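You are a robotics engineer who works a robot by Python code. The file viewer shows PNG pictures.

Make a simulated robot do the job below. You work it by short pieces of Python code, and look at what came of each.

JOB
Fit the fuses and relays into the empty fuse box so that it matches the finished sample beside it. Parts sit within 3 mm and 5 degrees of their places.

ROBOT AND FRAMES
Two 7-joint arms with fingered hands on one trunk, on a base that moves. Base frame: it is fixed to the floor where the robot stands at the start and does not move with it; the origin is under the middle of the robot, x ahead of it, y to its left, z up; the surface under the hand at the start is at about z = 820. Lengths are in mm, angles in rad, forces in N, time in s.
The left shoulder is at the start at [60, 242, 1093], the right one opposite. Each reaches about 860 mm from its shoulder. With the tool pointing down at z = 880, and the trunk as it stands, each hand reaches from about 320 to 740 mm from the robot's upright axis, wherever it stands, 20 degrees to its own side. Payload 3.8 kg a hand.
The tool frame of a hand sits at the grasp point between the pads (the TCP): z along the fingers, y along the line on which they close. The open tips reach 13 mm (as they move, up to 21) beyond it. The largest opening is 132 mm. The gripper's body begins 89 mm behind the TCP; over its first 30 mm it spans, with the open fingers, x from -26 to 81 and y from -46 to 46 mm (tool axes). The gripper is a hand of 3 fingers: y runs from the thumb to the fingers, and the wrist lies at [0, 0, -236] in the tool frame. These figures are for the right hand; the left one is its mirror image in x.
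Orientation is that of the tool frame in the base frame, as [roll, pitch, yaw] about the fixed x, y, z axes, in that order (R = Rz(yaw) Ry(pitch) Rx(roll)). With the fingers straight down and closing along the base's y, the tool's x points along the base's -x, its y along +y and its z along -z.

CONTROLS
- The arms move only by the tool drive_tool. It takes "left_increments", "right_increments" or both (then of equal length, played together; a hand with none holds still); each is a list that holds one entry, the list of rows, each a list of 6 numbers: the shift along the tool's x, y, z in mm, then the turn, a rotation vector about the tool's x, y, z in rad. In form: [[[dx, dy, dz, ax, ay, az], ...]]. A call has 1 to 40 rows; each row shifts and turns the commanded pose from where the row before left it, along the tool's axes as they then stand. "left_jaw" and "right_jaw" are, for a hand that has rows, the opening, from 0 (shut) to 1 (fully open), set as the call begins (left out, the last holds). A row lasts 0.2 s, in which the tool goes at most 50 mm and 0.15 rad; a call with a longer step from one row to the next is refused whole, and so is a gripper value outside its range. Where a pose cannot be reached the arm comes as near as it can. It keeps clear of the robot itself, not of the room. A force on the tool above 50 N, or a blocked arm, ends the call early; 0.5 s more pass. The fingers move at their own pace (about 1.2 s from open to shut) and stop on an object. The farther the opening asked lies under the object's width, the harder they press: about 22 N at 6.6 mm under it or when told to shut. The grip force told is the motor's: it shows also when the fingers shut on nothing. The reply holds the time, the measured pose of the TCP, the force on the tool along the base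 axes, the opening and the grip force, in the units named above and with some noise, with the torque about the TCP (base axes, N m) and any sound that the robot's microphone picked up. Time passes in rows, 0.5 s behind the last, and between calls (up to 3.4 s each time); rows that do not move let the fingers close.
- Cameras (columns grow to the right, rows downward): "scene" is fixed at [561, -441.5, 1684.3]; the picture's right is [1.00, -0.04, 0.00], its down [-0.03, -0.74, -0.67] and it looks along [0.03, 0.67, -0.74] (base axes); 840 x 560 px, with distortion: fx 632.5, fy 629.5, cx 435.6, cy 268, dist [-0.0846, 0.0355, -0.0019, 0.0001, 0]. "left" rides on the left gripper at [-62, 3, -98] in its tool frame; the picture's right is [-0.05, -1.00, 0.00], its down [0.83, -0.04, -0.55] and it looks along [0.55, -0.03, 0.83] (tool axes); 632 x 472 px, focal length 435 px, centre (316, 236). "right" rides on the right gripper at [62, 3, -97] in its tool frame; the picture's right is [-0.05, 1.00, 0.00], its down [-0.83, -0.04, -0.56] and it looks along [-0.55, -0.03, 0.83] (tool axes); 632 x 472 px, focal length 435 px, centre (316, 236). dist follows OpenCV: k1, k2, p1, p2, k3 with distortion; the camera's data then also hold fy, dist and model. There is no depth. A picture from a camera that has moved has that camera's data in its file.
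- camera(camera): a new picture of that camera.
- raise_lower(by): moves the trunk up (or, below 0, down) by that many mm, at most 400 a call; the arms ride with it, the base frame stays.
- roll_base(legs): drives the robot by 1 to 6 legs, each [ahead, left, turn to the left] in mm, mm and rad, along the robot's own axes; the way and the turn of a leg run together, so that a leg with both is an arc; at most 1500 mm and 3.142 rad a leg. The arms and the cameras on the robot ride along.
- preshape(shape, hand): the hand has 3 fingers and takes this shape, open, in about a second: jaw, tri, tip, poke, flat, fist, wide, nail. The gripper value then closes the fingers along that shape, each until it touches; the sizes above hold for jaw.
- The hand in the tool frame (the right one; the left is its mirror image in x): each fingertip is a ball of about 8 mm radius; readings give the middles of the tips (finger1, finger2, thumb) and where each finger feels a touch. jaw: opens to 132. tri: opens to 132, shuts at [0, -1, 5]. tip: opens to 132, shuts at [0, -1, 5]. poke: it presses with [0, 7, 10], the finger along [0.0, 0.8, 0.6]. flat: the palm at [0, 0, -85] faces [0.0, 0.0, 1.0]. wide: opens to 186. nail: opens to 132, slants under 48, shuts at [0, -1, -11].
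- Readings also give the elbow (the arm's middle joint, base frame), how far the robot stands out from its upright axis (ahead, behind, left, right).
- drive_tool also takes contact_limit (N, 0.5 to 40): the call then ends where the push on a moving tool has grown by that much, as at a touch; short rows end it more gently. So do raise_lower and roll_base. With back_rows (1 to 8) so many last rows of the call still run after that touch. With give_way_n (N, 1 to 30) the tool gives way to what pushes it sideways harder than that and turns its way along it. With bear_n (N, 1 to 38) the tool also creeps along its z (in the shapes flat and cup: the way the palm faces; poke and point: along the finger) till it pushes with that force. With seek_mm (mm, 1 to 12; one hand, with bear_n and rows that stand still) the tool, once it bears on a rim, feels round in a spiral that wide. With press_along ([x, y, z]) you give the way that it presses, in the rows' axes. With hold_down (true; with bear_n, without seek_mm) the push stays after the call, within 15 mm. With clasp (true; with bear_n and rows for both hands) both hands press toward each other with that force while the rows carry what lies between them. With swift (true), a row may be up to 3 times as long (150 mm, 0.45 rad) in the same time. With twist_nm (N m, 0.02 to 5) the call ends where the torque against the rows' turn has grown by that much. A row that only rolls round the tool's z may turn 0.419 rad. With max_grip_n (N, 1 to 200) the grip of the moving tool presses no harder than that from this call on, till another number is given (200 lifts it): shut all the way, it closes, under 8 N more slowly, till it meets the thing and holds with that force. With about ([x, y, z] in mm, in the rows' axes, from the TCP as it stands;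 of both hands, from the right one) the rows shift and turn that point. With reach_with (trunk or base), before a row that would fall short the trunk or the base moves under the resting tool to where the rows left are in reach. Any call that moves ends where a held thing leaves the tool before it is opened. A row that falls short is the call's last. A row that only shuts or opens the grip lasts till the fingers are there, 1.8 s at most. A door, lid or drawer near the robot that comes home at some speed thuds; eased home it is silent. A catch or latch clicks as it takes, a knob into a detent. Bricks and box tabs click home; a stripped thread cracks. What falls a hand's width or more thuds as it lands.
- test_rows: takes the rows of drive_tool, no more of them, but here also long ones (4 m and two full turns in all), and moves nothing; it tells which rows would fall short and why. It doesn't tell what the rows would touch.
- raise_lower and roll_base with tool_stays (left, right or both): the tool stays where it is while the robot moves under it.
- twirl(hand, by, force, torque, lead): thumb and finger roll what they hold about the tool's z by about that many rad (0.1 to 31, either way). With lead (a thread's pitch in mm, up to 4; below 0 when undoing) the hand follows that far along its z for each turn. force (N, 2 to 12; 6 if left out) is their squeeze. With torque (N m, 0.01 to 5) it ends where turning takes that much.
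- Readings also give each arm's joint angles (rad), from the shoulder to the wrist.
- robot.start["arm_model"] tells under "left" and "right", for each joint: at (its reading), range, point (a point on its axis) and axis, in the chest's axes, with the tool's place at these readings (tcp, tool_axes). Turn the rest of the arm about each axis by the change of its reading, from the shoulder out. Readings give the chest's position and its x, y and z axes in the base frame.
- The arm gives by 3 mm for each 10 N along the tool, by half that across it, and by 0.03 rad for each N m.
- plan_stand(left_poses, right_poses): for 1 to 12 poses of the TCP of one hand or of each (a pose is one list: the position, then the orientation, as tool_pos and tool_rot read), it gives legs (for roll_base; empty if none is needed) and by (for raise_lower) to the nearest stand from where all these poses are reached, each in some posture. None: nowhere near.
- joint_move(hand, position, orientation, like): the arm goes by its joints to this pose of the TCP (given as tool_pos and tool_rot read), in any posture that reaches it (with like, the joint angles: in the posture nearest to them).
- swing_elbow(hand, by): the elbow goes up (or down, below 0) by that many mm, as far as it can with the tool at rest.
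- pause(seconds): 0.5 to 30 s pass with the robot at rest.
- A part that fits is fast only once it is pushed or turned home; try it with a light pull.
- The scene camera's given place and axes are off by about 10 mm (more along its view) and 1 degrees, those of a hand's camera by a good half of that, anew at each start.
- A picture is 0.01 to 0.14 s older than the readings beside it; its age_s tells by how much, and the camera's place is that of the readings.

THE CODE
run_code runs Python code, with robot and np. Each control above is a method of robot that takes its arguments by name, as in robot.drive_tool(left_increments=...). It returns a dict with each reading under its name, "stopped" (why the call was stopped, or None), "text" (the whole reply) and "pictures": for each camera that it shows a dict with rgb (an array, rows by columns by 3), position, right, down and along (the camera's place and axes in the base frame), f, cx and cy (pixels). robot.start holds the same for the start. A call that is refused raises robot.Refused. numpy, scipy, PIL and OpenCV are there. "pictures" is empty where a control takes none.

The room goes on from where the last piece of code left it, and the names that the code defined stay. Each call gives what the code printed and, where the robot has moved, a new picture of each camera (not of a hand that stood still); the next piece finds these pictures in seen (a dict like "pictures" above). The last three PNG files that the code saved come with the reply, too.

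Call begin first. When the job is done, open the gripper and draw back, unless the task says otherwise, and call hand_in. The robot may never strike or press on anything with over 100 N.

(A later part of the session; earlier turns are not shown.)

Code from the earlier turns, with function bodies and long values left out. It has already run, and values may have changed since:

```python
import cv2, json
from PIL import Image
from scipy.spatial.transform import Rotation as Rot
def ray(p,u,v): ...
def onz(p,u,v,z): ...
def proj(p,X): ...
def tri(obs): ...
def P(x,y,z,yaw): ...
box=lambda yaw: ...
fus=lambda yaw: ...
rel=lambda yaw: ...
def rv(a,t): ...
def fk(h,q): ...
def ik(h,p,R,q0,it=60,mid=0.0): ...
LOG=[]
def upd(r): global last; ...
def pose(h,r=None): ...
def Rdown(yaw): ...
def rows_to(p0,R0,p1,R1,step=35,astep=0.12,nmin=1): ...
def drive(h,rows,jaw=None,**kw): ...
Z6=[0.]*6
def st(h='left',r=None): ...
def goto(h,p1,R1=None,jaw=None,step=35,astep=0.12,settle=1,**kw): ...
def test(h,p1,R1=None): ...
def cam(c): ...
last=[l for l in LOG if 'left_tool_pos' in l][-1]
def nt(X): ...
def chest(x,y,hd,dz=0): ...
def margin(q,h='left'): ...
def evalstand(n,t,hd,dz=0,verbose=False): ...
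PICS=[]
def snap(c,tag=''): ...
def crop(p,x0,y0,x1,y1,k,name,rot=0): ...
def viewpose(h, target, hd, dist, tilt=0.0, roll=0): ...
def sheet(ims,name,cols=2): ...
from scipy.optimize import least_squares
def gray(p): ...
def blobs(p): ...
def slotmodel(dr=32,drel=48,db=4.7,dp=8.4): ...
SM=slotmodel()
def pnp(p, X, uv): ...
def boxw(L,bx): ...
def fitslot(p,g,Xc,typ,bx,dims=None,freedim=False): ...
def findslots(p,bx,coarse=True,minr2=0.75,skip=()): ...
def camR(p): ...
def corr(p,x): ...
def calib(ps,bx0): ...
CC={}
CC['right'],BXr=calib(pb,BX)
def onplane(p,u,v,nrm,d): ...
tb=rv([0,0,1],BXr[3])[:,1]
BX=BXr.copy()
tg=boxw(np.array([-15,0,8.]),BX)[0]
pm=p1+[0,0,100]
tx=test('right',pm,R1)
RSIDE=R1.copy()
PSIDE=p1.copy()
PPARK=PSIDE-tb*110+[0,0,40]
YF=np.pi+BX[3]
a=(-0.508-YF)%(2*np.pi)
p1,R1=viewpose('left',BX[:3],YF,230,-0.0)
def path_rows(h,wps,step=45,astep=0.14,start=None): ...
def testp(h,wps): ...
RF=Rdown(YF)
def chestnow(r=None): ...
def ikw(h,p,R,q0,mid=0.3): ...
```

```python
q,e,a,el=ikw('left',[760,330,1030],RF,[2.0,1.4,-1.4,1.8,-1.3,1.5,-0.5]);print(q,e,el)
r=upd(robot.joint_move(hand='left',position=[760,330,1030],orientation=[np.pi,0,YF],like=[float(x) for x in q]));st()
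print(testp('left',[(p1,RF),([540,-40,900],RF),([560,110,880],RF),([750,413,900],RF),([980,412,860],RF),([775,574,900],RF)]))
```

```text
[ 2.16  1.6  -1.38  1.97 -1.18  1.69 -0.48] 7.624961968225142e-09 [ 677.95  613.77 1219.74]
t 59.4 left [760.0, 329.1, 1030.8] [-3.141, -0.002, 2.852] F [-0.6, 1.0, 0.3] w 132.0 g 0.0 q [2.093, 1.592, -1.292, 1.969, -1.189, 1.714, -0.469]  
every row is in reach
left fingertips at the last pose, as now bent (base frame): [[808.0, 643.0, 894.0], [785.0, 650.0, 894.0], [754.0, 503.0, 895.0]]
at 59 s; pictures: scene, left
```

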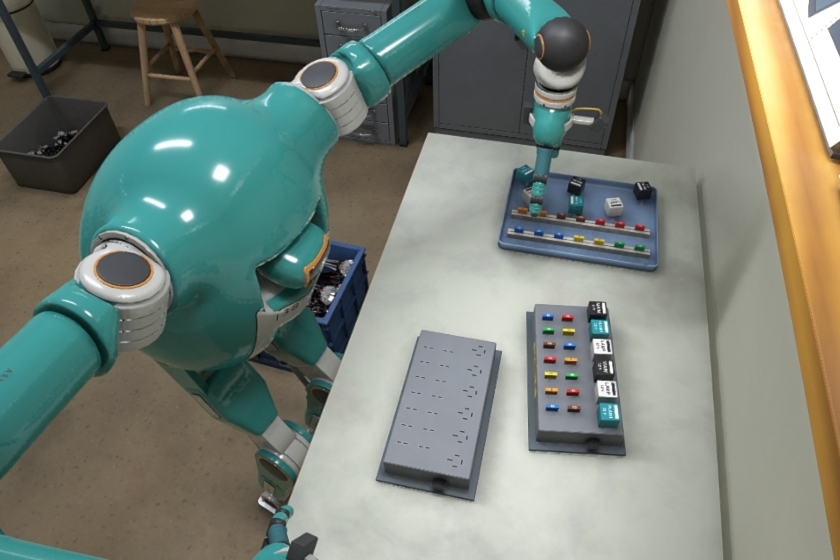

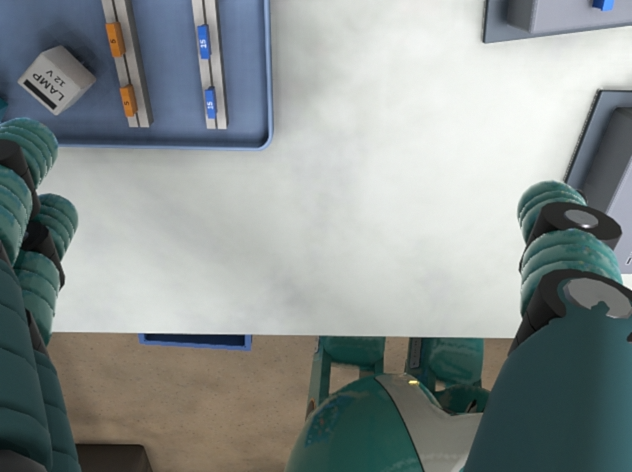

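```python
ims=[]
for dh,dist,tilt,roll in [(0,230,0,0),(0,170,-0.15,0),(0.8,210,0,0),(1.57,200,0,0),(1.57,260,-0.2,0.1),(-0.8,210,0,0),(-1.57,200,0,0),(-1.3,250,0.15,-0.1),(0,200,0.15,0.15),(0,290,-0.2,-0.1)]:
    p1,R1=viewpose('left',BX[:3],YF+dh,dist,tilt,roll);tx=test('left',p1,R1);print(p1,tx[:120].split('\n')[0])
    tips=np.array([[12,74,5],[-12,74,5],[0,-75,4]])@R1.T+p1
    if tx.startswith('every') and tips[:,2].min()>900:
        goto('left',p1,R1,settle=3);st();p=snap('left','boxL');ims.append(p['rgb'])
sheet(ims,'a.png',3)
```

```text
[644.1   13.44 958.64] every row is in reach
t 62.1 left [641.6, 14.3, 958.5] [-3.141, -0.002, 2.852] F [-0.6, 0.4, -0.4] w 132.0 g 0.0 q [2.196, 0.613, -1.401, 1.492, -1.311, 1.55, -0.002]  
[605.1   23.22 913.04] every row is in reach
t 63.2 left [605.7, 23.5, 913.8] [-3.141, 0.157, 2.845] F [-0.5, 0.0, -0.6] w 132.0 g 0.0 q [2.194, 0.593, -1.478, 1.752, -1.497, 1.447, 0.267]  
[626.13  57.83 942.  ] every row is in reach
t 65.5 left [626.4, 57.1, 941.1] [3.139, -0.005, -2.628] F [0.0, 0.4, -0.3] w 132.0 g 0.1 q [2.21, 0.735, -1.463, 1.724, -1.288, 1.466, 0.899]  
[591.45  76.05 933.68] every row is in reach
t 67.6 left [592.3, 75.4, 933.4] [-3.133, 0.002, -1.865] F [-0.8, 0.0, 0.2] w 132.0 g 0.0 q [2.264, 0.75, -1.52, 1.878, -1.278, 1.386, 1.782]  
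[580.74  87.83 996.48] every row is in reach
t 68.7 left [581.8, 88.5, 996.4] [-3.044, 0.199, -1.856] F [0.0, -0.3, 0.1] w 132.0 g 0.1 q [2.457, 0.661, -1.529, 1.798, -1.141, 1.611, 1.81]  
[608.34 -18.22 942.  ] every row is in reach
t 73.4 left [607.4, -17.0, 941.0] [-3.141, -0.005, 2.047] F [0.0, 0.3, -0.2] w 132.0 g 0.0 q [2.133, 0.464, -1.342, 1.412, -1.391, 1.578, -0.745]  
[569.24 -19.18 933.68] every row is in reach
t 75.5 left [568.8, -20.6, 934.4] [3.139, 0.004, 1.282] F [-1.1, -0.1, -0.9] w 132.0 g 0.1 q [2.112, 0.417, -1.306, 1.487, -1.435, 1.585, -1.395]  
[571.94 -63.55 962.51] every row is in reach
t 76.9 left [571.0, -63.0, 961.4] [3.039, -0.154, 1.553] F [0.4, 0.9, 0.0] w 132.0 g 0.1 q [2.258, 0.155, -1.363, 1.026, -1.393, 1.761, -1.311]  
[640.02  24.43 924.41] every row is in reach
t 79.9 left [641.0, 24.7, 925.8] [-2.99, -0.152, 2.847] F [-0.3, -0.4, 0.5] w 132.0 g 0.1 q [2.007, 0.703, -1.328, 1.55, -1.288, 1.426, -0.073]  
[ 643.12    0.6  1025.15] every row is in reach
t 81.5 left [644.1, 1.0, 1023.6] [3.038, 0.198, 2.856] F [0.4, -0.4, 0.0] w 132.0 g 0.1 q [2.328, 0.515, -1.405, 1.41, -1.384, 1.696, 0.045]
at 81 s; pictures: scene, left, a.png
```

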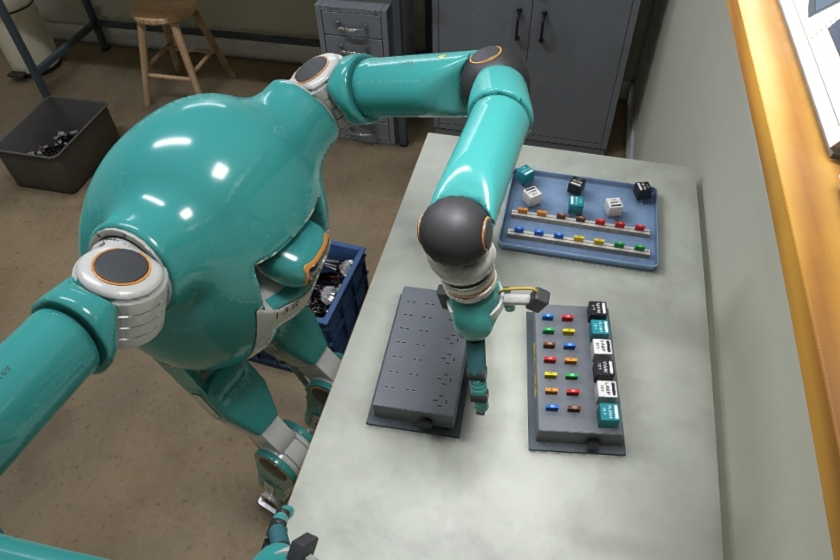

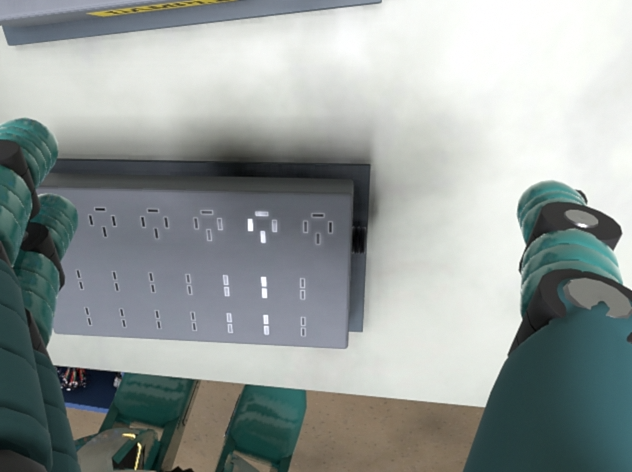

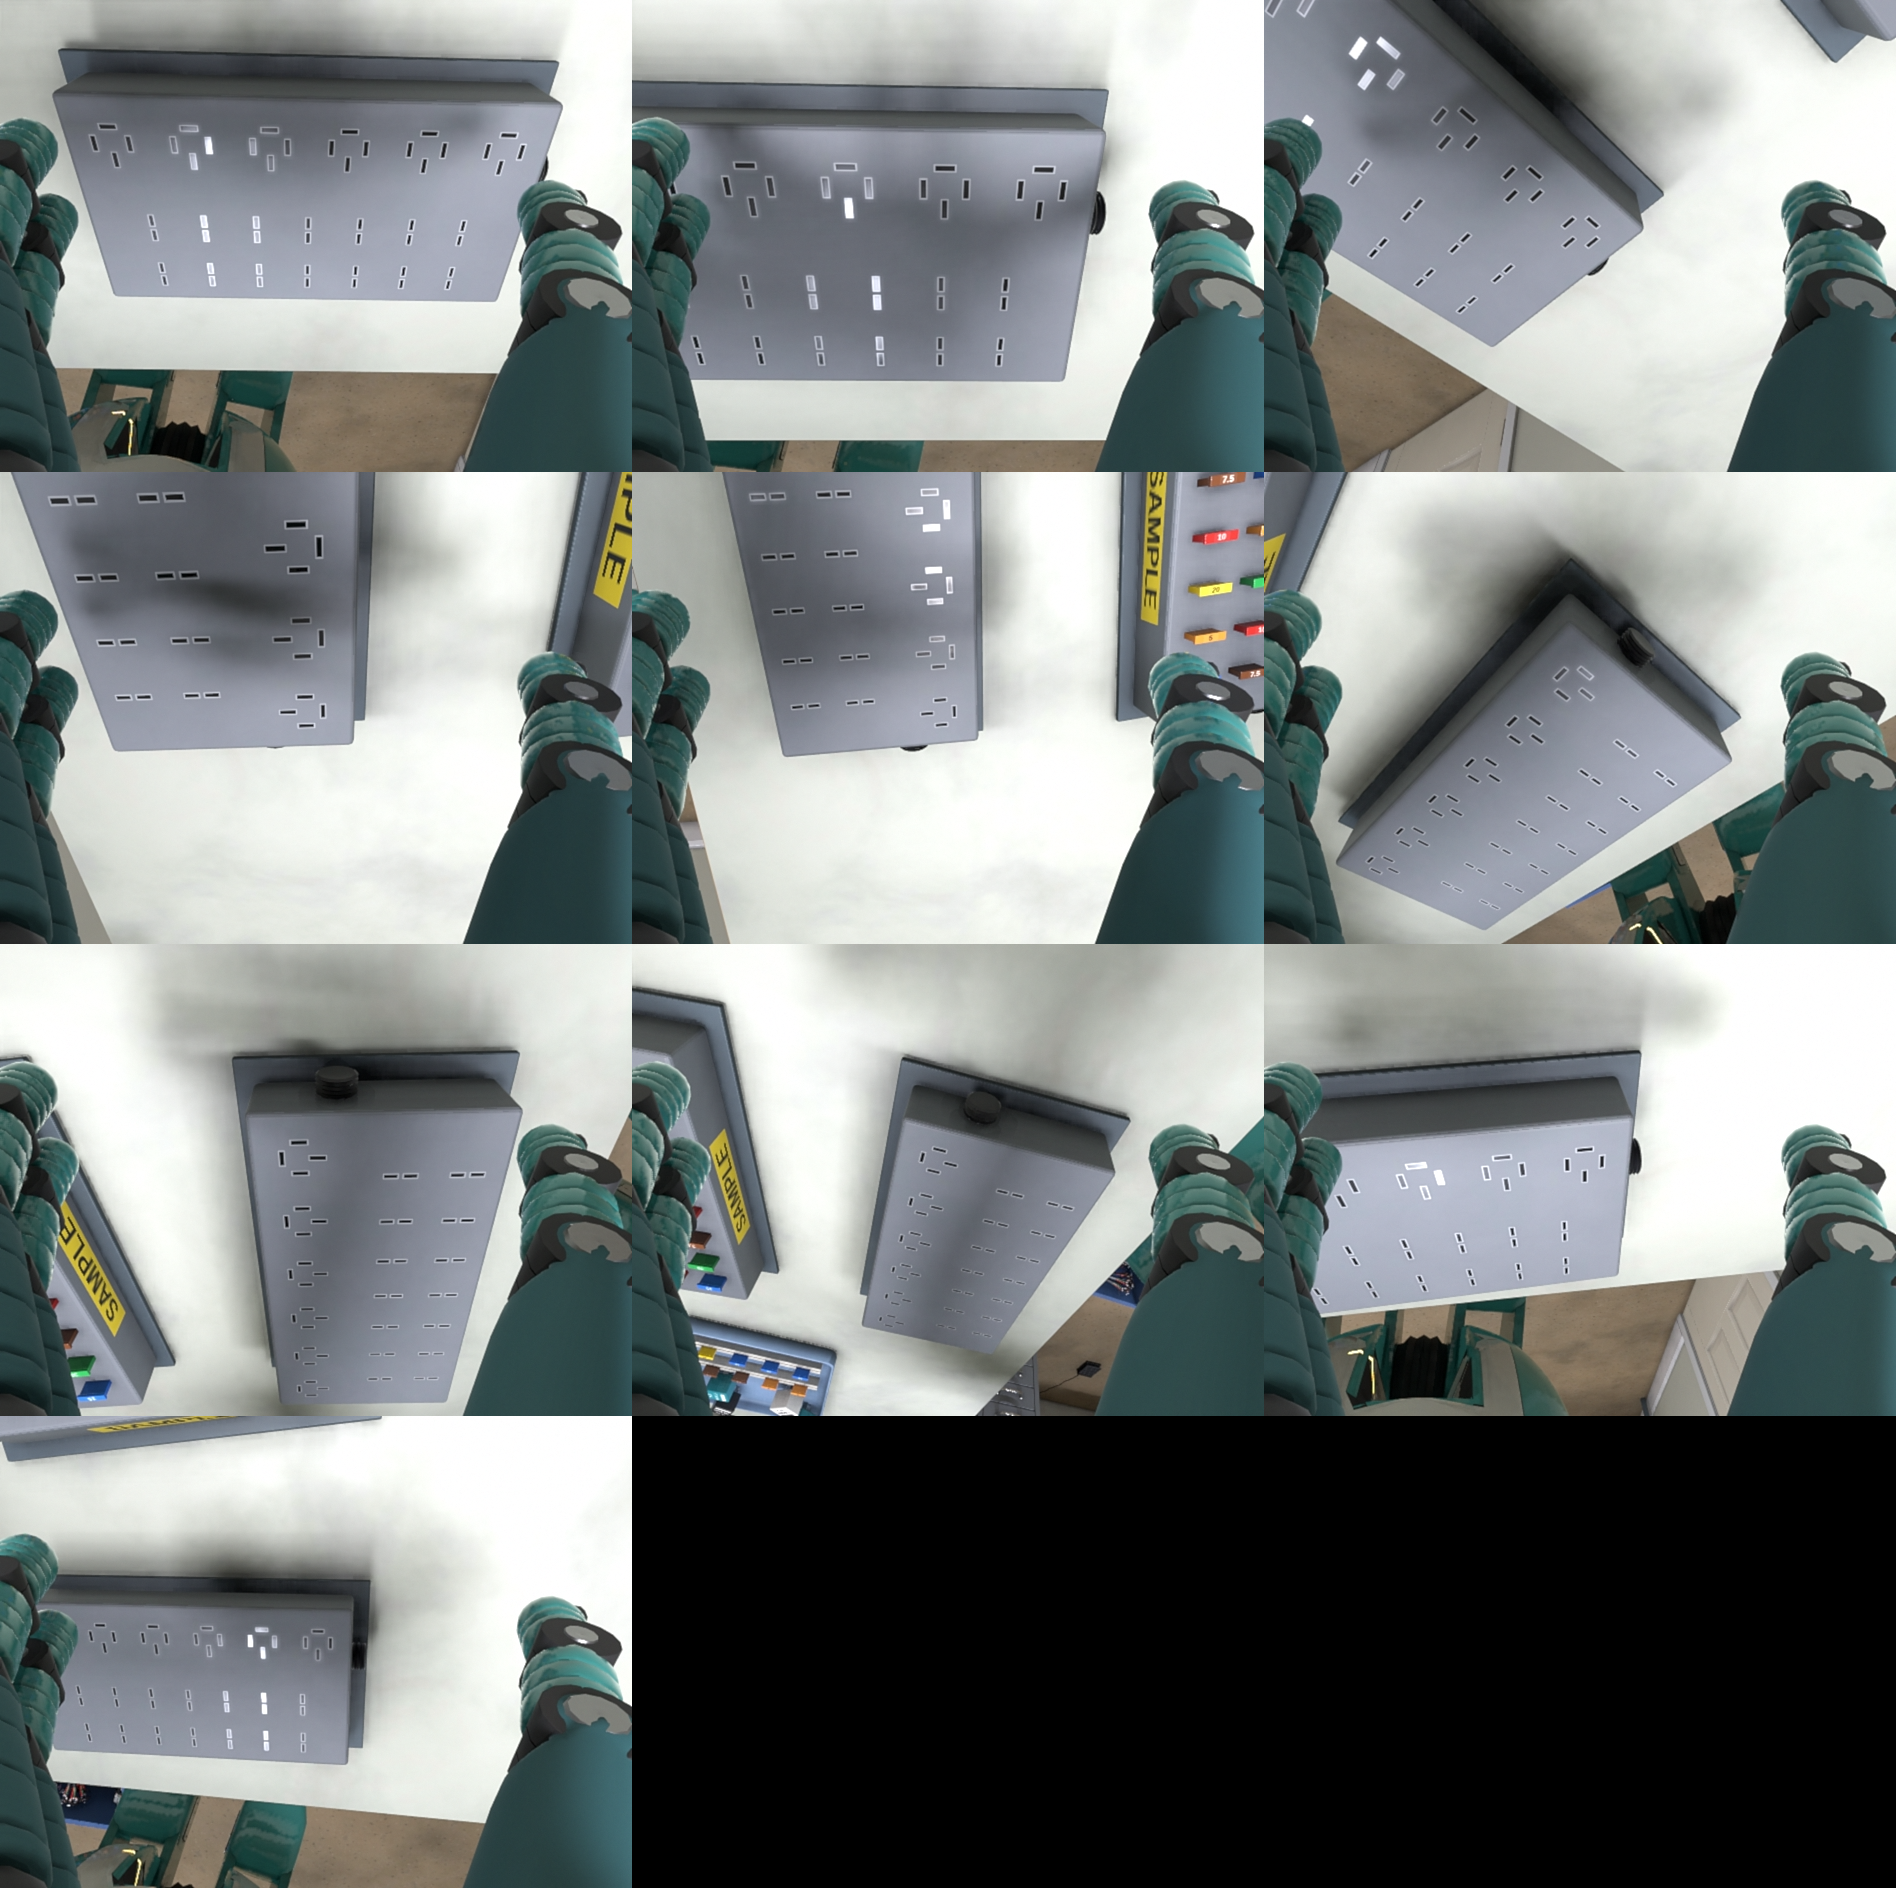

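```python
for l in LOG[-11:-7]:
    print([x for x in l['text'].split('\n') if not x.startswith(('right','chest','stands','trunk','robot'))],l['stopped']);print()
pl=[p for p in PICS if p['tag']=='boxL']
p=pl[1]
print(onz(p,1040-632,168,865),onz(p,1005-632,293,865),onz(p,745-632,290,865))
p=pl[0];print(onz(p,509,135,865),onz(p,461,233,865),onz(p,257,229,865))
print(boxw(np.array([[50.4,-95,0],[-6,-84,0],[-6,28,0]]),BX))
```

```text
['time: 59.4', 'left_tool_pos: [760.0, 329.1, 1030.8]', 'left_tool_rot: [-3.141, -0.002, 2.852]', 'left_ft_force: [-0.6, 1.0, 0.3]', 'left_wrist_torque: [0.04, -0.02, 0.03]', 'left_grip_width: 132.0', 'left_grasp_force: 0.0', 'left_shape: tip', 'left_fingertips: [[-12.4, 73.9, 4.8], [11.5, 73.4, 4.3], [-0.1, -74.7, 3.7]]', 'left_joint angles: [2.093, 1.592, -1.292, 1.969, -1.189, 1.714, -0.469]', 'left_elbow: [682.2, 613.1, 1213.6]'] None

['time: 62.1', 'left_tool_pos: [641.6, 14.3, 958.5]', 'left_tool_rot: [-3.141, -0.002, 2.852]', 'left_ft_force: [-0.6, 0.4, -0.4]', 'left_mean force: [0.14, -0.24, -0.03]', 'left_wrist_torque: [0.0, 0.03, 0.0]', 'left_grip_width: 132.0', 'left_grasp_force: 0.0', 'left_shape: tip', 'left_fingertips: [[-12.4, 73.9, 4.8], [11.5, 73.4, 4.3], [-0.1, -74.7, 3.7]]', 'left_joint angles: [2.196, 0.613, -1.401, 1.492, -1.311, 1.55, -0.002]', 'left_elbow: [699.2, 310.2, 1192.4]', "left joints allow a turn about the tool's z of: [2.967, -3.665]"] None

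['time: 63.2', 'left_tool_pos: [605.7, 23.5, 913.8]', 'left_tool_rot: [-3.141, 0.157, 2.845]', 'left_ft_force: [-0.5, 0.0, -0.6]', 'left_mean force: [-0.34, 0.07, -0.28]', 'left_wrist_torque: [0.01, 0.01, -0.04]', 'left_grip_width: 132.0', 'left_grasp_force: 0.0', 'left_shape: tip', 'left_fingertips: [[-12.4, 73.9, 4.8], [11.5, 73.4, 4.3], [-0.1, -74.7, 3.7]]', 'left_joint angles: [2.194, 0.593, -1.478, 1.752, -1.497, 1.447, 0.267]', 'left_elbow: [697.9, 303.7, 1190.0]', "left joints allow a turn about the tool's z of: [3.142, -2.793]"] None

['time: 65.5', 'left_tool_pos: [626.4, 57.1, 941.1]', 'left_tool_rot: [3.139, -0.005, -2.628]', 'left_ft_force: [0.0, 0.4, -0.3]', 'left_mean force: [0.18, -0.1, -0.25]', 'left_wrist_torque: [-0.03, 0.0, -0.01]', 'left_grip_width: 132.0', 'left_grasp_force: 0.1', 'left_shape: tip', 'left_fingertips: [[-12.4, 73.9, 4.8], [11.5, 73.4, 4.3], [-0.1, -74.7, 3.7]]', 'left_joint angles: [2.21, 0.735, -1.463, 1.724, -1.288, 1.466, 0.899]', 'left_elbow: [716.2, 343.5, 1203.1]', "left joints allow a turn about the tool's z of: [3.84, -2.793]"] None

[599.98  -9.81 865.  ] [550.24  12.88 865.  ] [578.47 117.33 865.  ]
[611.69 -68.89 865.  ] [562.3  -44.58 865.  ] [590.  59. 865.]
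[[601.38 -77.01 864.78]
 [550.5  -50.32 864.78]
 [582.58  56.99 864.78]]
at 81 s; pictures: none, as the robot has not moved
```

```python
BX0=BX.copy()
def robust_find(p,bx,search=60):
    X=boxw(SM,bx);B=blobs(p);best=None
    g=gray(p)
    W=np.array([onz(p,u,v,bx[2])[:2] for u,v in B]);W=W[np.linalg.norm(W-bx[:2],axis=1)<220]
    for da in np.arange(-0.12,0.121,0.01):
        M=boxw(SM,bx+[0,0,0,da])[:,:2];D=(W[None]-M[:,None]).reshape(-1,2);D=D[np.linalg.norm(D,axis=1)<search]
        if not len(D):continue
        sc=np.exp(-((D[None]-D[:,None])**2).sum(2)/3).sum(1);i=sc.argmax()
        if best is None or sc[i]>best[0]:best=(sc[i],bx+[D[i,0],D[i,1],0,da])
    return best
g0=np.array([575,92,864.8,-0.22])
for p in pl:
    sc,b=robust_find(p,BX0 if p is pl[0] else g0,25)
    p['idx'],p['uv'],q=findslots(p,b);q=pnp(q,boxw(SM[p['idx']],b),p['uv'])
    e=proj(q,boxw(SM[p['idx']],b))-p['uv'];print(round(sc),b,len(p['idx']),e.std(0))
CC['left'],BX=calib(pl[1:],g0);print(CC['left']*[1000,1000,1000,1,1,1],BX,BX[3])
def fitbox(p,bx):
    q=corr(p,CC[p['cam']])
    r=least_squares(lambda x:(proj(q,boxw(SM[p['idx']],x))-p['uv']).ravel(),bx,loss='soft_l1',f_scale=0.4,x_scale=[1,1,1,.01]);return r.x,r.fun.std()
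for p in pl:
    b,e=fitbox(p,BX0 if p is pl[0] else BX);print(b[:3],round(b[3],4),round(e,2))
```

```text
10 [588.82  33.02 864.78  -0.26] 52 [0.07 0.1 ]
8 [575.16  92.41 864.8   -0.26] 38 [0.06 0.12]
9 [556.17 101.91 864.8   -0.22] 14 [0.08 0.08]
6 [553.34 100.85 864.8   -0.23] 16 [0.11 0.05]
6 [582.19  94.6  864.8   -0.22] 10 [0.09 0.04]
8 [564.94  88.25 864.8   -0.22] 6 [0.09 0.06]
9 [564.9  112.24 864.8   -0.21] 52 [0.09 0.09]
7 [567.71 114.62 864.8   -0.23] 52 [0.08 0.05]
8 [562.82  90.19 864.8   -0.25] 6 [0.75 0.08]
8 [557.13  88.54 864.8   -0.22] 13 [0.04 0.11]
9 38 [-10.13  11.18] [6.61 1.85]
10 14 [14.83 -4.92] [2.71 1.83]
11 16 [28.46  3.31] [4.28 1.9 ]
12 10 [-22.95 -12.15] [0.52 1.3 ]
13 6 [-2.74 16.29] [0.24 1.76]
14 52 [ -0.71 -11.54] [3.92 9.33]
15 52 [2.33 4.65] [1.89 4.45]
16 6 [ 3.82 21.09] [13.28  8.34]
17 13 [-12.42 -15.26] [2.63 1.02]
[ 35.02 -44.   -76.16  11.21  40.99 -61.49] [557.    98.37 929.02  -0.17] -0.16581490676463456
[590.06  32.87 927.42] -0.1915 2.59
[562.99  91.72 931.67] -0.193 2.52
[550.71 104.13 931.61] -0.1305 1.36
[548.07 102.96 933.98] -0.1617 1.36
[567.77  90.17 930.54] -0.1531 0.31
[561.58  91.77 923.12] -0.115 0.88
[558.94 115.53 920.41] -0.1723 2.87
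[559.71 103.26 921.8 ] -0.1875 2.68
[585.18  92.13 943.05] -0.1843 1.47
[550.3   80.97 945.24] -0.1385 0.42
at 81 s; pictures: none, as the robot has not moved
```

```python
def calib2(groups,x0=np.zeros(6),verbose=True):
    # groups: list of (pictures, bx0, fixed)
    def res(x):
        o=[x[:3]*30,x[3:6]*0.05]
        for gi,(ps,b0,fx) in enumerate(groups):
            b=x[6+4*gi:10+4*gi]
            if fx:o.append((b-b0)*[1,1,1,200]*fx)
            o+=[(proj(corr(p,x[:6]),boxw(SM[p['idx']],b))-p['uv']).ravel() for p in ps]
        return np.concatenate(o)
    r=least_squares(res,np.r_[x0,np.concatenate([g[1] for g in groups])],x_scale=[.01]*3+[2]*3+[2,2,2,.01]*len(groups))
    if verbose:
      for gi,(ps,b0,fx) in enumerate(groups):
        for p in ps:
            e=proj(corr(p,r.x[:6]),boxw(SM[p['idx']],r.x[6+4*gi:10+4*gi]))-p['uv'];print(p['id'],len(e),e.mean(0),e.std(0))
    return r.x[:6],r.x[6:].reshape(-1,4)
c,bs=calib2([([pl[0]],BX0,5),([pl[6],pl[7]],np.array([565,110,864.8,-0.22]),0)]);print(c*[1000,1000,1000,1,1,1],bs,bs[:,3])
for p in pl[1:]:
    pc=corr(p,c);sc,b=robust_find(pc,bs[1],30)
    p['idx'],p['uv'],q=findslots(pc,b);q=pnp(q,boxw(SM[p['idx']],b),p['uv'])
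    e=proj(q,boxw(SM[p['idx']],b))-p['uv'];print(round(sc),b,len(p['idx']),e.std(0))
```

```text
8 52 [-0.   -0.15] [0.49 0.24]
14 52 [-0.64 -0.06] [0.19 0.5 ]
15 52 [0.71 0.25] [0.3  0.54]
[-3.54  2.21 26.4   4.54  6.13 -4.57] [[579.68  28.7  864.93  -0.29]
 [562.89 124.19 865.64  -0.24]] [-0.29 -0.24]
11 [577.68 115.2  865.64  -0.3 ] 18 [0.04 0.09]
25 [558.78 123.5  865.64  -0.24] 30 [0.09 0.08]
25 [561.57 123.09 865.64  -0.24] 28 [0.1  0.09]
21 [561.39 123.08 865.64  -0.24] 36 [0.08 0.05]
26 [563.24 123.01 865.64  -0.25] 52 [0.08 0.06]
39 [562.49 124.29 865.64  -0.24] 52 [0.09 0.09]
19 [564.1  123.82 865.64  -0.25] 52 [0.08 0.05]
21 [562.28 122.83 865.64  -0.24] 35 [0.06 0.11]
21 [561.14 123.7  865.64  -0.24] 48 [0.04 0.1 ]
at 81 s; pictures: none, as the robot has not moved
```

```python
CC['left'],bs=calib2([([pl[0]],BX0,0),(pl[2:],bs[1],0)]);print(CC['left']*[1000,1000,1000,1,1,1],bs,bs[:,3]);BX=bs[1].copy()
p=pl[1];pc=corr(p,CC['left']);sc,b=robust_find(pc,BX,60);print(sc,b)
p['idx'],p['uv'],q=findslots(pc,b)
for p in pl:
    b,e=fitbox(p,BX0 if p is pl[0] else BX);print(len(p['idx']),b[:3],round(b[3],4),round(e,2))
```

```text
8 52 [0. 0.] [0.07 0.1 ]
10 30 [ 1.92 -3.28] [0.27 0.15]
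11 28 [-0.95  1.09] [0.13 0.16]
12 36 [-0.89  0.61] [0.22 0.1 ]
13 52 [0.48 1.29] [0.2  0.11]
14 52 [-0.73 -0.74] [0.26 0.33]
15 52 [0.92 0.68] [0.12 0.15]
16 35 [-0.39  0.89] [0.23 0.25]
17 48 [-0.3  -1.01] [0.13 0.12]
[-2.27  5.65  1.1   4.99  6.45 -7.61] [[580.82  27.49 867.34  -0.26]
 [559.39 122.85 866.93  -0.21]] [-0.26 -0.21]
26.06043768148993 [567.99  87.9  866.93  -0.26]
52 [580.82  27.49 867.34] -0.2602 0.09
38 [568.48  87.76 867.84] -0.2632 0.09
30 [558.11 122.93 868.26] -0.2139 0.1
28 [559.84 123.12 866.66] -0.213 0.1
36 [559.95 122.97 866.5 ] -0.2147 0.07
52 [559.88 122.67 866.27] -0.2131 0.1
52 [558.98 122.39 868.  ] -0.2119 0.12
52 [560.09 122.19 866.92] -0.2144 0.07
35 [559.86 122.43 866.93] -0.2104 0.09
48 [558.87 122.53 867.64] -0.2139 0.08
at 81 s; pictures: none, as the robot has not moved
```

```python
CC['left'],bs=calib2([(pl[3:],BX,0)]);print(CC['left']*[1000,1000,1000,1,1,1],bs,bs[:,3]);BX=bs[0].copy()
def camtool(p,c=None):
    q=corr(p,CC[p['cam']] if c is None else c);R=p['tR'];o=dict(q)
    o['position']=R.T@(q['position']-p['tp'])
    for k in('right','down','along'):o[k]=R.T@q[k]
    return o
for p in pl[:4]:
    o=camtool(p,np.zeros(6));print(o['position'],o['right']*100,o['along']*100)
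o=camtool(pl[0]);print(o['position'],o['right']*100,o['along']*100)
def circle(o,c,r=8,n=60):
    d=c-o['position'];d/=np.linalg.norm(d);e1=np.cross(d,[0,1,0.]);e1/=np.linalg.norm(e1);e2=np.cross(d,e1);th=np.linspace(0,2*np.pi,n)
    return proj(o,c+r*(np.outer(np.cos(th),e1)+np.outer(np.sin(th),e2)))
def overlay(p,polys,box,k,name=None,pts=None):
    x0,y0,x1,y1=[int(v) for v in box]
    im=np.array(Image.fromarray(p['rgb']).crop((x0,y0,x1,y1)).resize(((x1-x0)*k,(y1-y0)*k),Image.BICUBIC))
    for pl_,col in polys:
        cv2.polylines(im,[np.round(((np.array(pl_)-[x0,y0]+0.5)*k-0.5)*16).astype(np.int32)],False,col,1,cv2.LINE_AA,4)
    if name:Image.fromarray(im).save(name)
    return im
r=drive('left',[Z6]*3,jaw=0.08);print(r['left_fingertips'],r['left_grip_width'])
p=snap('left','fingers')
o=camtool(p);o0=camtool(p,np.zeros(6))
overlay(p,[(circle(o,np.array(c)),(255,0,0)) for c in p['tips']]+[(circle(o0,np.array(c)),(255,255,0)) for c in p['tips']],(180,100,440,300),4,'a.png');
```

```text
11 28 [0.34 0.07] [0.12 0.11]
12 36 [-0.33  0.41] [0.18 0.11]
13 52 [0.43 0.94] [0.22 0.17]
14 52 [-0.67 -0.76] [0.21 0.14]
15 52 [0.92 0.66] [0.09 0.12]
16 35 [-0.41 -0.22] [0.18 0.26]
17 48 [-0.31 -1.14] [0.09 0.14]
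[ 0.02  8.13 -4.67  4.24  6.69 -6.82] [[559.07 122.74 866.05  -0.21]] [-0.21]
[-62.42   3.78 -97.63] [ -5.2  -99.86  -0.02] [55.37 -2.9  83.22]
[-62.73   3.54 -97.7 ] [ -5.13 -99.87   0.12] [55.52 -2.75 83.12]
[-61.95   4.3  -98.8 ] [ -5.33 -99.86   0.16] [55.53 -2.83 83.12]
[-63.69   2.74 -96.2 ] [ -5.08 -99.87   0.08] [55.52 -2.75 83.13]
[ -60.85   -0.55 -107.01] [ -6.04 -99.82  -0.44] [55.32 -3.71 83.22]
[[-12.3, 11.7, 5.3], [11.7, 11.8, 4.6], [-0.1, -13.9, 4.1]] 11.5
at 84 s; pictures: scene, left, a.png
```

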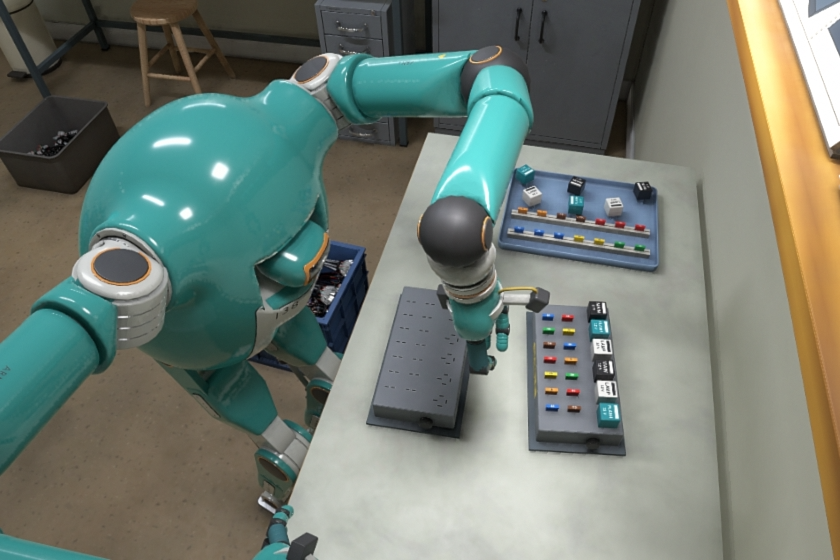

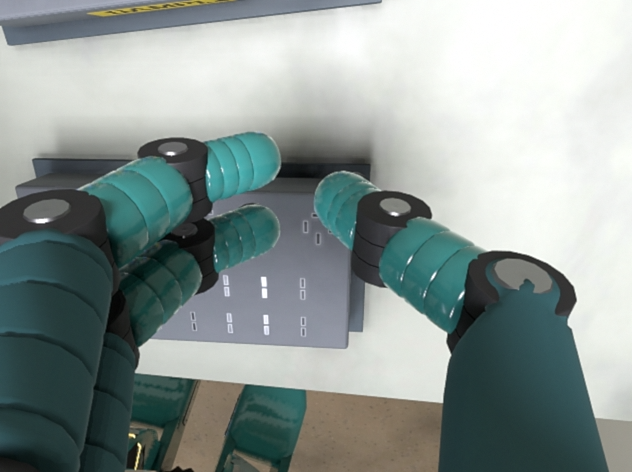

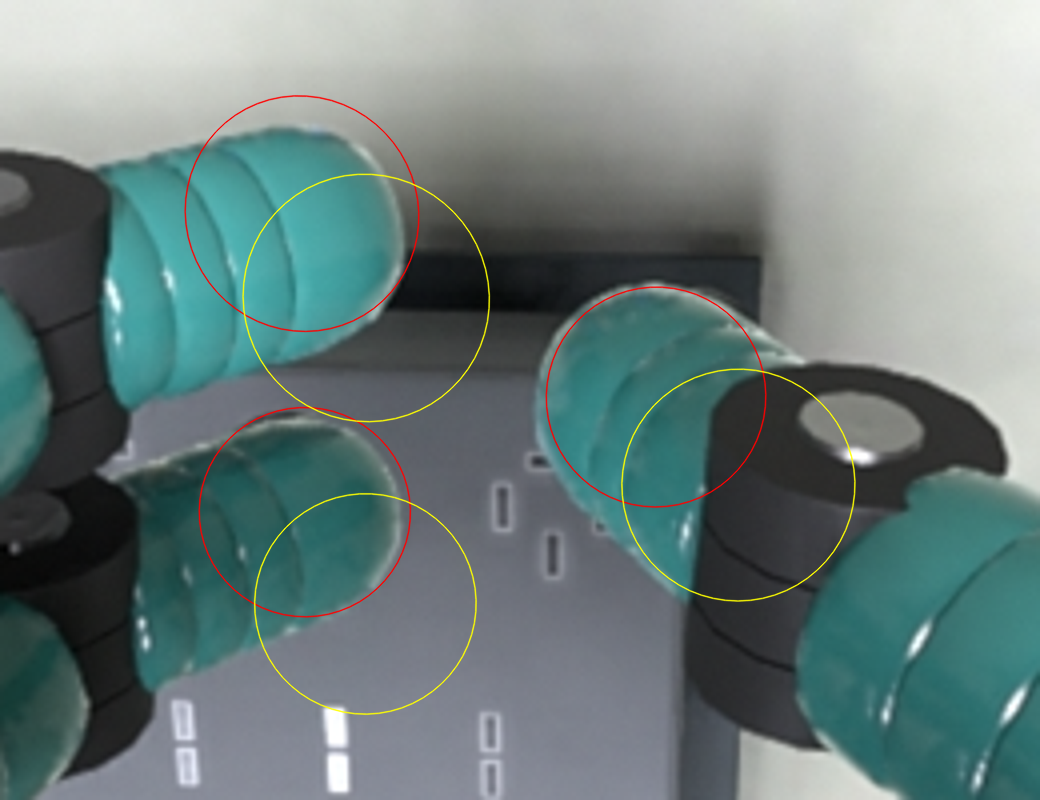

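```python
o0=camtool(pl[0],np.zeros(6));MN={k:np.array(o0[k]) for k in('right','down','along')};MN['position']=np.array([-62,3,-98.])
def viatool(p):
    q=dict(p);q['position']=p['tp']+p['tR']@MN['position']
    for k in('right','down','along'):q[k]=p['tR']@MN[k]
    return q
c2,b2=calib2([([viatool(p) for p in pl[3:]],BX,0)]);print(c2*[1000,1000,1000,1,1,1],b2)
def locate(p,bx=None,skip=()):
    bx=BX if bx is None else bx
    pc=corr(p,CC[p['cam']]);p['idx'],p['uv'],q=findslots(pc,bx,skip=skip);return fitbox(p,bx)
p1,R1=viewpose('left',BX[:3],np.pi+BX[3],200,0);goto('left',p1,R1,jaw=1,settle=2)
def rep():
    p=snap('left');b,e=locate(p);print(p['tp'],np.array(last['left_tool_rot'])*100,p['position'],camtool(p,np.zeros(6))['position'],'box',b[:3],round(b[3],4),len(p['idx']),round(e,2),last['chest position'])
print(p1);rep()
for i in range(2):upd(robot.pause(seconds=0.5));rep()
for d in ([0.5,0,0],[0.5,0,0],[0,0.5,0],[0,0.5,0],[-1,-1,0],[0,0,2],[0,0,-2]):
    drive('left',[d+[0,0,0],Z6]);print(d,end=' ');rep()
```

```text
11 28 [ 0.32 -0.62] [0.14 0.15]
12 36 [-0.47 -0.29] [0.11 0.1 ]
13 52 [ 1.35 -0.22] [0.31 0.16]
14 52 [-0.71  0.36] [0.19 0.17]
15 52 [-0.81 -0.07] [0.2  0.17]
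16 35 [-0.36  0.53] [0.2  0.19]
17 48 [0.6  0.23] [0.13 0.12]
[-5.6   8.17 -5.07  4.58  3.72 -5.38] [[559.15 122.14 865.02  -0.21]]
[607.45 115.66 934.95]
[608.8 114.  935.1] [-314.     0.9  293.7] [ 669.5  104.9 1032.5] [-62.16   3.27 -96.85] box [559.38 124.01 865.27] -0.2071 52 0.11 [264.9, 269.1, 1102.0]
[608.9 114.1 935.1] [314.1   0.9 293.7] [ 669.7  104.9 1032.6] [-62.28   3.4  -96.94] box [559.37 123.96 865.35] -0.2071 52 0.11 [265.0, 269.3, 1102.0]
[608.9 114.1 935.2] [314.1   0.9 293.7] [ 669.7  104.9 1032.6] [-62.28   3.4  -96.84] box [559.38 124.   865.29] -0.2071 52 0.11 [265.0, 269.4, 1102.0]
[0.5, 0, 0] [607.3 113.3 935.1] [314.1   0.9 293.7] [ 668.2  104.9 1032.8] [-62.21   4.21 -97.14] box [558.86 123.66 866.38] -0.2078 52 0.11 [265.0, 269.4, 1102.0]
[0.5, 0, 0] [606.9 115.3 935.4] [314.1   0.9 293.7] [ 667.5  105.4 1032.6] [-62.22   2.68 -96.64] box [559.42 123.07 866.27] -0.2066 52 0.13 [265.0, 269.4, 1102.0]
[0, 0.5, 0] [607.  115.3 935.5] [314.1   0.9 293.7] [ 667.6  105.4 1032.7] [-62.22   2.68 -96.64] box [559.42 123.06 866.27] -0.2066 52 0.13 [265.0, 269.4, 1102.0]
[0, 0.5, 0] [606.7 114.9 934.7] [314.1   0.9 293.7] [ 667.6  106.9 1032.5] [-62.13   4.6  -97.24] box [559.28 123.68 866.07] -0.2067 52 0.12 [265.0, 269.4, 1102.0]
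[-1, -1, 0] [608.7 114.6 934.3] [314.1   0.9 293.7] [ 667.5  106.8 1032.3] [-60.04   4.37 -97.46] box [558.06 124.56 865.81] -0.2063 52 0.12 [265.0, 269.4, 1102.0]
[0, 0, 2] [608.1 114.8 933.8] [314.1   0.9 293.7] [ 668.1  105.5 1031.2] [-61.51   3.14 -96.85] box [558.42 123.67 865.94] -0.2073 52 0.1 [265.0, 269.4, 1102.0]
[0, 0, -2] [607.9 113.6 934.9] [314.1   0.9 293.7] [ 668.1  103.9 1033.6] [-61.8    2.79 -98.15] box [558.64 122.54 866.31] -0.207 52 0.11 [264.9, 269.4, 1102.0]
at 91 s; pictures: scene, left
```

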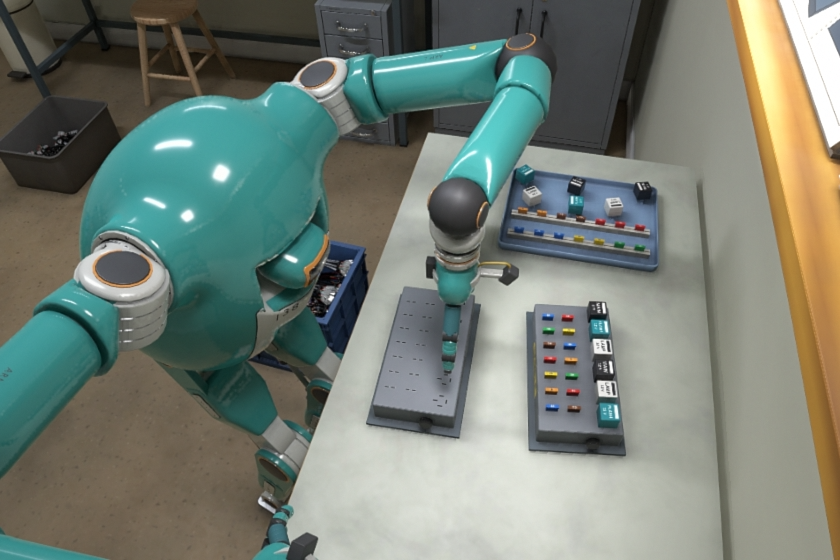

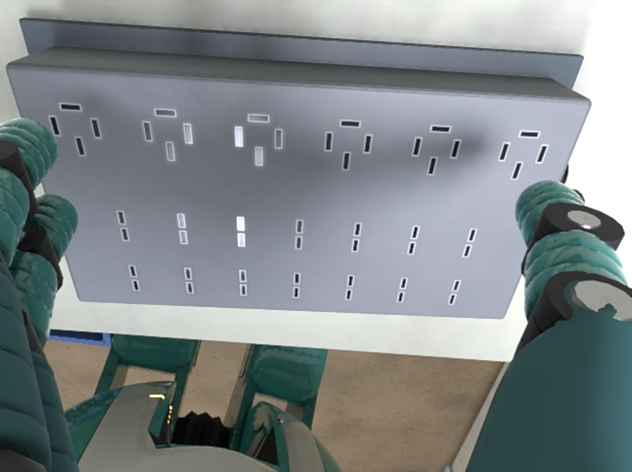

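```python
def mount(h='left'):
    # camera pose in tool frame (calibrated)
    q=corr(MN,CC[h]);return q
def camInBox(p,bx=None):
    bx=BX if bx is None else bx
    q=pnp(corr(p,CC[p['cam']]),boxw(SM[p['idx']],bx),p['uv']);Rb=rv([0,0,1],bx[3]);o=dict(q)
    o['position']=Rb.T@(q['position']-bx[:3])
    for k in('right','down','along'):o[k]=Rb.T@q[k]
    return o
def toolInBox(p,bx=None):
    o=camInBox(p,bx);m=mount();R=camR(o)@camR(m).T;return o['position']-R@m['position'],R
for p in PICS[-10:]:
    t,R=toolInBox(p);print(t,t+R@[0,0,60],Rot.from_matrix(R@Rdown(np.pi).T).as_rotvec()*1000,p['q'])
```

```text
[50.45  0.9  68.74] [50.74  0.76  8.74] [-2.32 -4.81  2.16] [2.147, 0.866, -1.421, 1.984, -1.339, 1.457, 0.302]
[50.62  1.07 68.78] [50.88  1.    8.79] [-1.23 -4.31  2.03] [2.147, 0.866, -1.421, 1.983, -1.337, 1.457, 0.3]
[50.63  1.04 68.83] [50.9   0.95  8.83] [-1.37 -4.47  1.9 ] [2.147, 0.866, -1.421, 1.983, -1.337, 1.457, 0.3]
[49.7   0.81 67.88] [49.99  0.73  7.88] [-1.35 -4.85  1.8 ] [2.147, 0.864, -1.422, 1.984, -1.339, 1.456, 0.305]
[48.37  1.69 67.71] [48.65  1.61  7.71] [-1.31 -4.59  1.62] [2.147, 0.866, -1.421, 1.991, -1.339, 1.456, 0.309]
[48.48  1.68 67.81] [48.75  1.59  7.81] [-1.48 -4.41  1.89] [2.147, 0.866, -1.421, 1.991, -1.339, 1.456, 0.309]
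[48.3   2.71 67.9 ] [48.58  2.62  7.9 ] [-1.54 -4.65  1.73] [2.145, 0.869, -1.421, 1.995, -1.339, 1.456, 0.309]
[49.59  1.85 67.95] [49.86  1.76  7.95] [-1.62 -4.44  2.4 ] [2.145, 0.867, -1.421, 1.988, -1.339, 1.457, 0.305]
[49.67  1.87 66.87] [49.94  1.78  6.87] [-1.38 -4.47  2.06] [2.143, 0.866, -1.422, 1.988, -1.342, 1.456, 0.305]
[49.72  0.93 68.81] [49.98  0.84  8.81] [-1.4  -4.37  2.04] [2.147, 0.864, -1.419, 1.984, -1.337, 1.459, 0.304]
at 91 s; pictures: none, as the robot has not moved
```

```python
Rb=rv([0,0,1],BX[3])
def truepose():
    p=snap('left');locate(p);t,R=toolInBox(p);Rb=rv([0,0,1],BX[3]);return Rb@t+BX[:3],Rb@R
def bmove(d,w=(0,0,0),n=1,settle=1,**kw):
    R=pose('left')[1];return drive('left',[[*map(float,R.T@np.array(d,float)/n),*map(float,R.T@np.array(w,float)/n)]]*n+[Z6]*settle,**kw)
T0,R0=truepose();cum=np.zeros(3);cw=np.zeros(3)
for d,w in [([0.3,0,0],[0,0,0])]*7+[([-0.3,0,0],[0,0,0])]*7+[([0,0,-3],[0,0,0])]*3+[([0,0,3],[0,0,0])]*3+[([0,0,0],[0.004,0,0])]*4+[([0,0,0],[0,0,0.004])]*4:
    bmove(d,w);cum+=d;cw+=w;T,R=truepose();print(cum,cw*1000,'true',T-T0,Rot.from_matrix(R@R0.T).as_rotvec()*1000,'read',pose('left')[0]-T,last['left_tool_rot'])
```

```text
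[0.3 0.  0. ] [0. 0. 0.] true [ 0.   -0.11  0.01] [ 0.09 -0.33 -0.19] read [-0.03  0.28 -0.07] [3.141, 0.009, 2.937]
[0.6 0.  0. ] [0. 0. 0.] true [0.04 0.88 0.04] [-0.14 -0.24 -0.26] read [-0.56  0.78  0.7 ] [3.141, 0.009, 2.937]
[0.9 0.  0. ] [0. 0. 0.] true [ 0.05  0.95 -0.03] [-0.06  0.03 -0.  ] read [-0.57  0.81  0.66] [3.141, 0.009, 2.937]
[1.2 0.  0. ] [0. 0. 0.] true [ 0.08  0.93 -0.02] [-0.03  0.05  0.06] read [-0.6   0.83  0.65] [3.141, 0.009, 2.937]
[1.5 0.  0. ] [0. 0. 0.] true [1.07 0.88 0.02] [-0.13 -0.06 -0.09] read [-1.29  0.59  2.02] [3.141, 0.009, 2.937]
[1.8 0.  0. ] [0. 0. 0.] true [ 1.08  0.92 -0.03] [-0.13 -0.03  0.04] read [-1.31  0.64  1.97] [3.141, 0.009, 2.937]
[2.1 0.  0. ] [0. 0. 0.] true [ 1.09  0.92 -0.01] [-0.16 -0.04  0.05] read [-1.31  0.65  1.95] [3.141, 0.009, 2.937]
[1.8 0.  0. ] [0. 0. 0.] true [ 1.08  0.9  -0.  ] [-0.18 -0.03  0.  ] read [-1.3   0.56  1.94] [3.141, 0.009, 2.937]
[1.5 0.  0. ] [0. 0. 0.] true [ 1.06  0.9  -0.  ] [-0.14 -0.04 -0.06] read [-1.28  0.56  1.94] [3.141, 0.009, 2.937]
[1.2 0.  0. ] [0. 0. 0.] true [ 1.06  0.89 -0.  ] [-0.17  0.01 -0.06] read [-1.28  0.57  1.94] [3.141, 0.009, 2.937]
[0.9 0.  0. ] [0. 0. 0.] true [ 1.06  0.89 -0.  ] [-0.14 -0.04 -0.07] read [-1.28  0.57  1.94] [3.141, 0.009, 2.937]
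[0.6 0.  0. ] [0. 0. 0.] true [ 1.19  0.88 -0.9 ] [-0.18 -0.27  0.16] read [ 0.59 -0.62  1.14] [3.141, 0.009, 2.937]
[0.3 0.  0. ] [0. 0. 0.] true [ 0.12  0.93 -1.09] [-0.03  0.02 -0.18] read [0.85 0.94 1.53] [3.141, 0.009, 2.937]
[-0.  0.  0.] [0. 0. 0.] true [-0.88  0.98 -1.04] [-0.04 -0.13 -0.05] read [-0.04 -0.31  1.08] [3.141, 0.009, 2.937]
[-0.  0. -3.] [0. 0. 0.] true [-0.87  0.81 -3.29] [-0.21 -0.34 -0.2 ] read [0.05 1.26 1.63] [3.141, 0.009, 2.937]
[-0.  0. -6.] [0. 0. 0.] true [ 0.26  0.75 -6.71] [0.24 0.74 0.2 ] read [-1.09 -0.49  1.65] [3.141, 0.009, 2.937]
[-0.  0. -9.] [0. 0. 0.] true [-1.04  0.91 -9.97] [0.55 0.72 0.14] read [ 0.32 -0.44  0.41] [3.141, 0.009, 2.937]
[-0.  0. -6.] [0. 0. 0.] true [-0.12  0.78 -6.15] [-0.21 -0.27 -0.37] read [-0.71  0.29  0.59] [3.141, 0.009, 2.937]
[-0.  0. -3.] [0. 0. 0.] true [-0.05  0.69 -2.7 ] [-0.5  -0.81 -0.31] read [ 0.03 -0.32  0.84] [-3.14, 0.011, 2.937]
[-0.  0.  0.] [0. 0. 0.] true [-0.07  0.73 -0.67] [-0.05  0.01 -0.2 ] read [-0.05 -0.17  0.91] [3.141, 0.009, 2.937]
[-0.  0.  0.] [4. 0. 0.] true [-0.82  0.79 -0.72] [ 0.04 -0.02  0.23] read [0.89 0.18 0.96] [3.141, 0.009, 2.937]
[-0.  0.  0.] [8. 0. 0.] true [-1.07  0.8  -0.59] [ 8.18 -0.05 -0.13] read [0.95 0.16 0.93] [3.136, 0.005, 2.937]
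[-0.  0.  0.] [12.  0.  0.] true [-0.91  0.84 -0.62] [ 8.61 -0.35  0.08] read [0.89 0.13 0.96] [3.134, 0.005, 2.937]
[-0.  0.  0.] [16.  0.  0.] true [-1.1   0.88 -0.66] [16.78  7.24 -0.11] read [0.88 0.18 0.9 ] [3.128, -0.003, 2.937]
[-0.  0.  0.] [16.  0.  4.] true [-1.12  1.   -0.54] [14.27  5.   -0.05] read [0.9  0.16 0.98] [3.128, -0.002, 2.937]
[-0.  0.  0.] [16.  0.  8.] true [-1.1   1.05 -0.52] [14.09  5.32  8.61] read [0.87 0.11 0.96] [3.128, 0.0, 2.945]
[-0.  0.  0.] [16.  0. 12.] true [-1.06  1.04 -0.45] [13.96  5.15  8.79] read [0.94 0.13 0.99] [3.128, 0.0, 2.945]
[-0.  0.  0.] [16.  0. 16.] true [-1.1   1.06 -0.49] [14.03  5.15 17.96] read [0.87 0.1  1.03] [3.129, 0.0, 2.954]
at 105 s; pictures: scene
```

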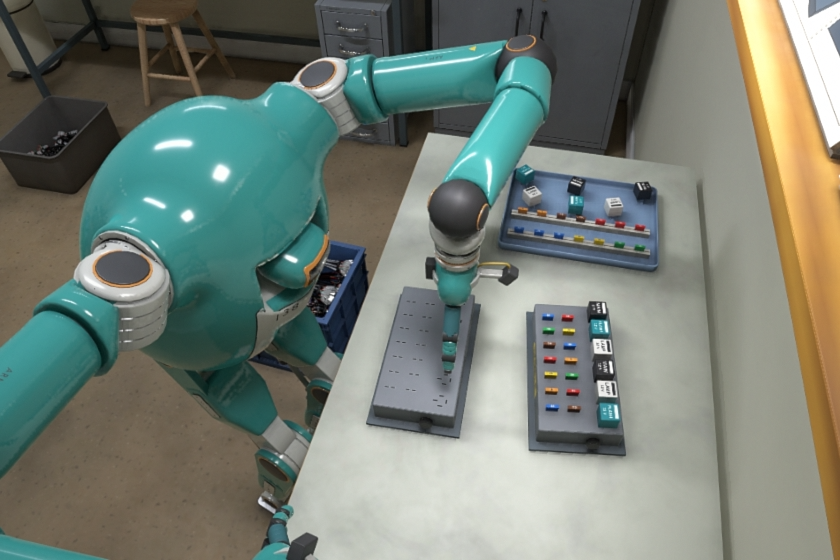

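```python
RF=Rdown(np.pi-0.26)
ims=[]
goto('left',[700,250,960],RF)
for tg,dist,tilt in [([800,410,850],190,-0.15),([880,390,850],190,-0.15),([950,380,850],190,-0.15)]:
    p1,R1=viewpose('left',tg,np.pi-0.26,dist,tilt);p1[2]=max(p1[2],930);tx=test('left',p1,R1);print(p1,tx[:150].split('\n')[0])
    if tx.startswith('every'):
        goto('left',p1,R1,settle=3);st();p=snap('left','tray');ims.append(p['rgb'])
sheet(ims,'a.png',2)
```

```text
[833.28 403.94 930.  ] every row is in reach
t 108.3 left [831.5, 405.5, 931.3] [-3.137, 0.152, 2.877] F [0.8, 0.6, -0.1] w 131.7 g 0.0 q [1.784, 1.798, -1.349, 2.005, -1.452, 1.356, -0.691]  
[913.28 383.94 930.  ] every row is in reach
t 109.6 left [914.7, 383.6, 930.3] [3.136, 0.15, 2.884] F [-0.3, -0.3, 0.3] w 131.7 g 0.1 q [1.854, 1.588, -1.421, 1.635, -1.454, 1.384, -0.845]  
[983.28 373.94 930.  ] every row is in reach
t 110.7 left [982.2, 373.3, 927.4] [-3.137, 0.147, 2.887] F [-0.1, -0.4, 0.1] w 131.7 g 0.1 q [1.845, 1.405, -1.403, 1.258, -1.445, 1.408, -1.044]
at 111 s; pictures: scene, left, a.png
```

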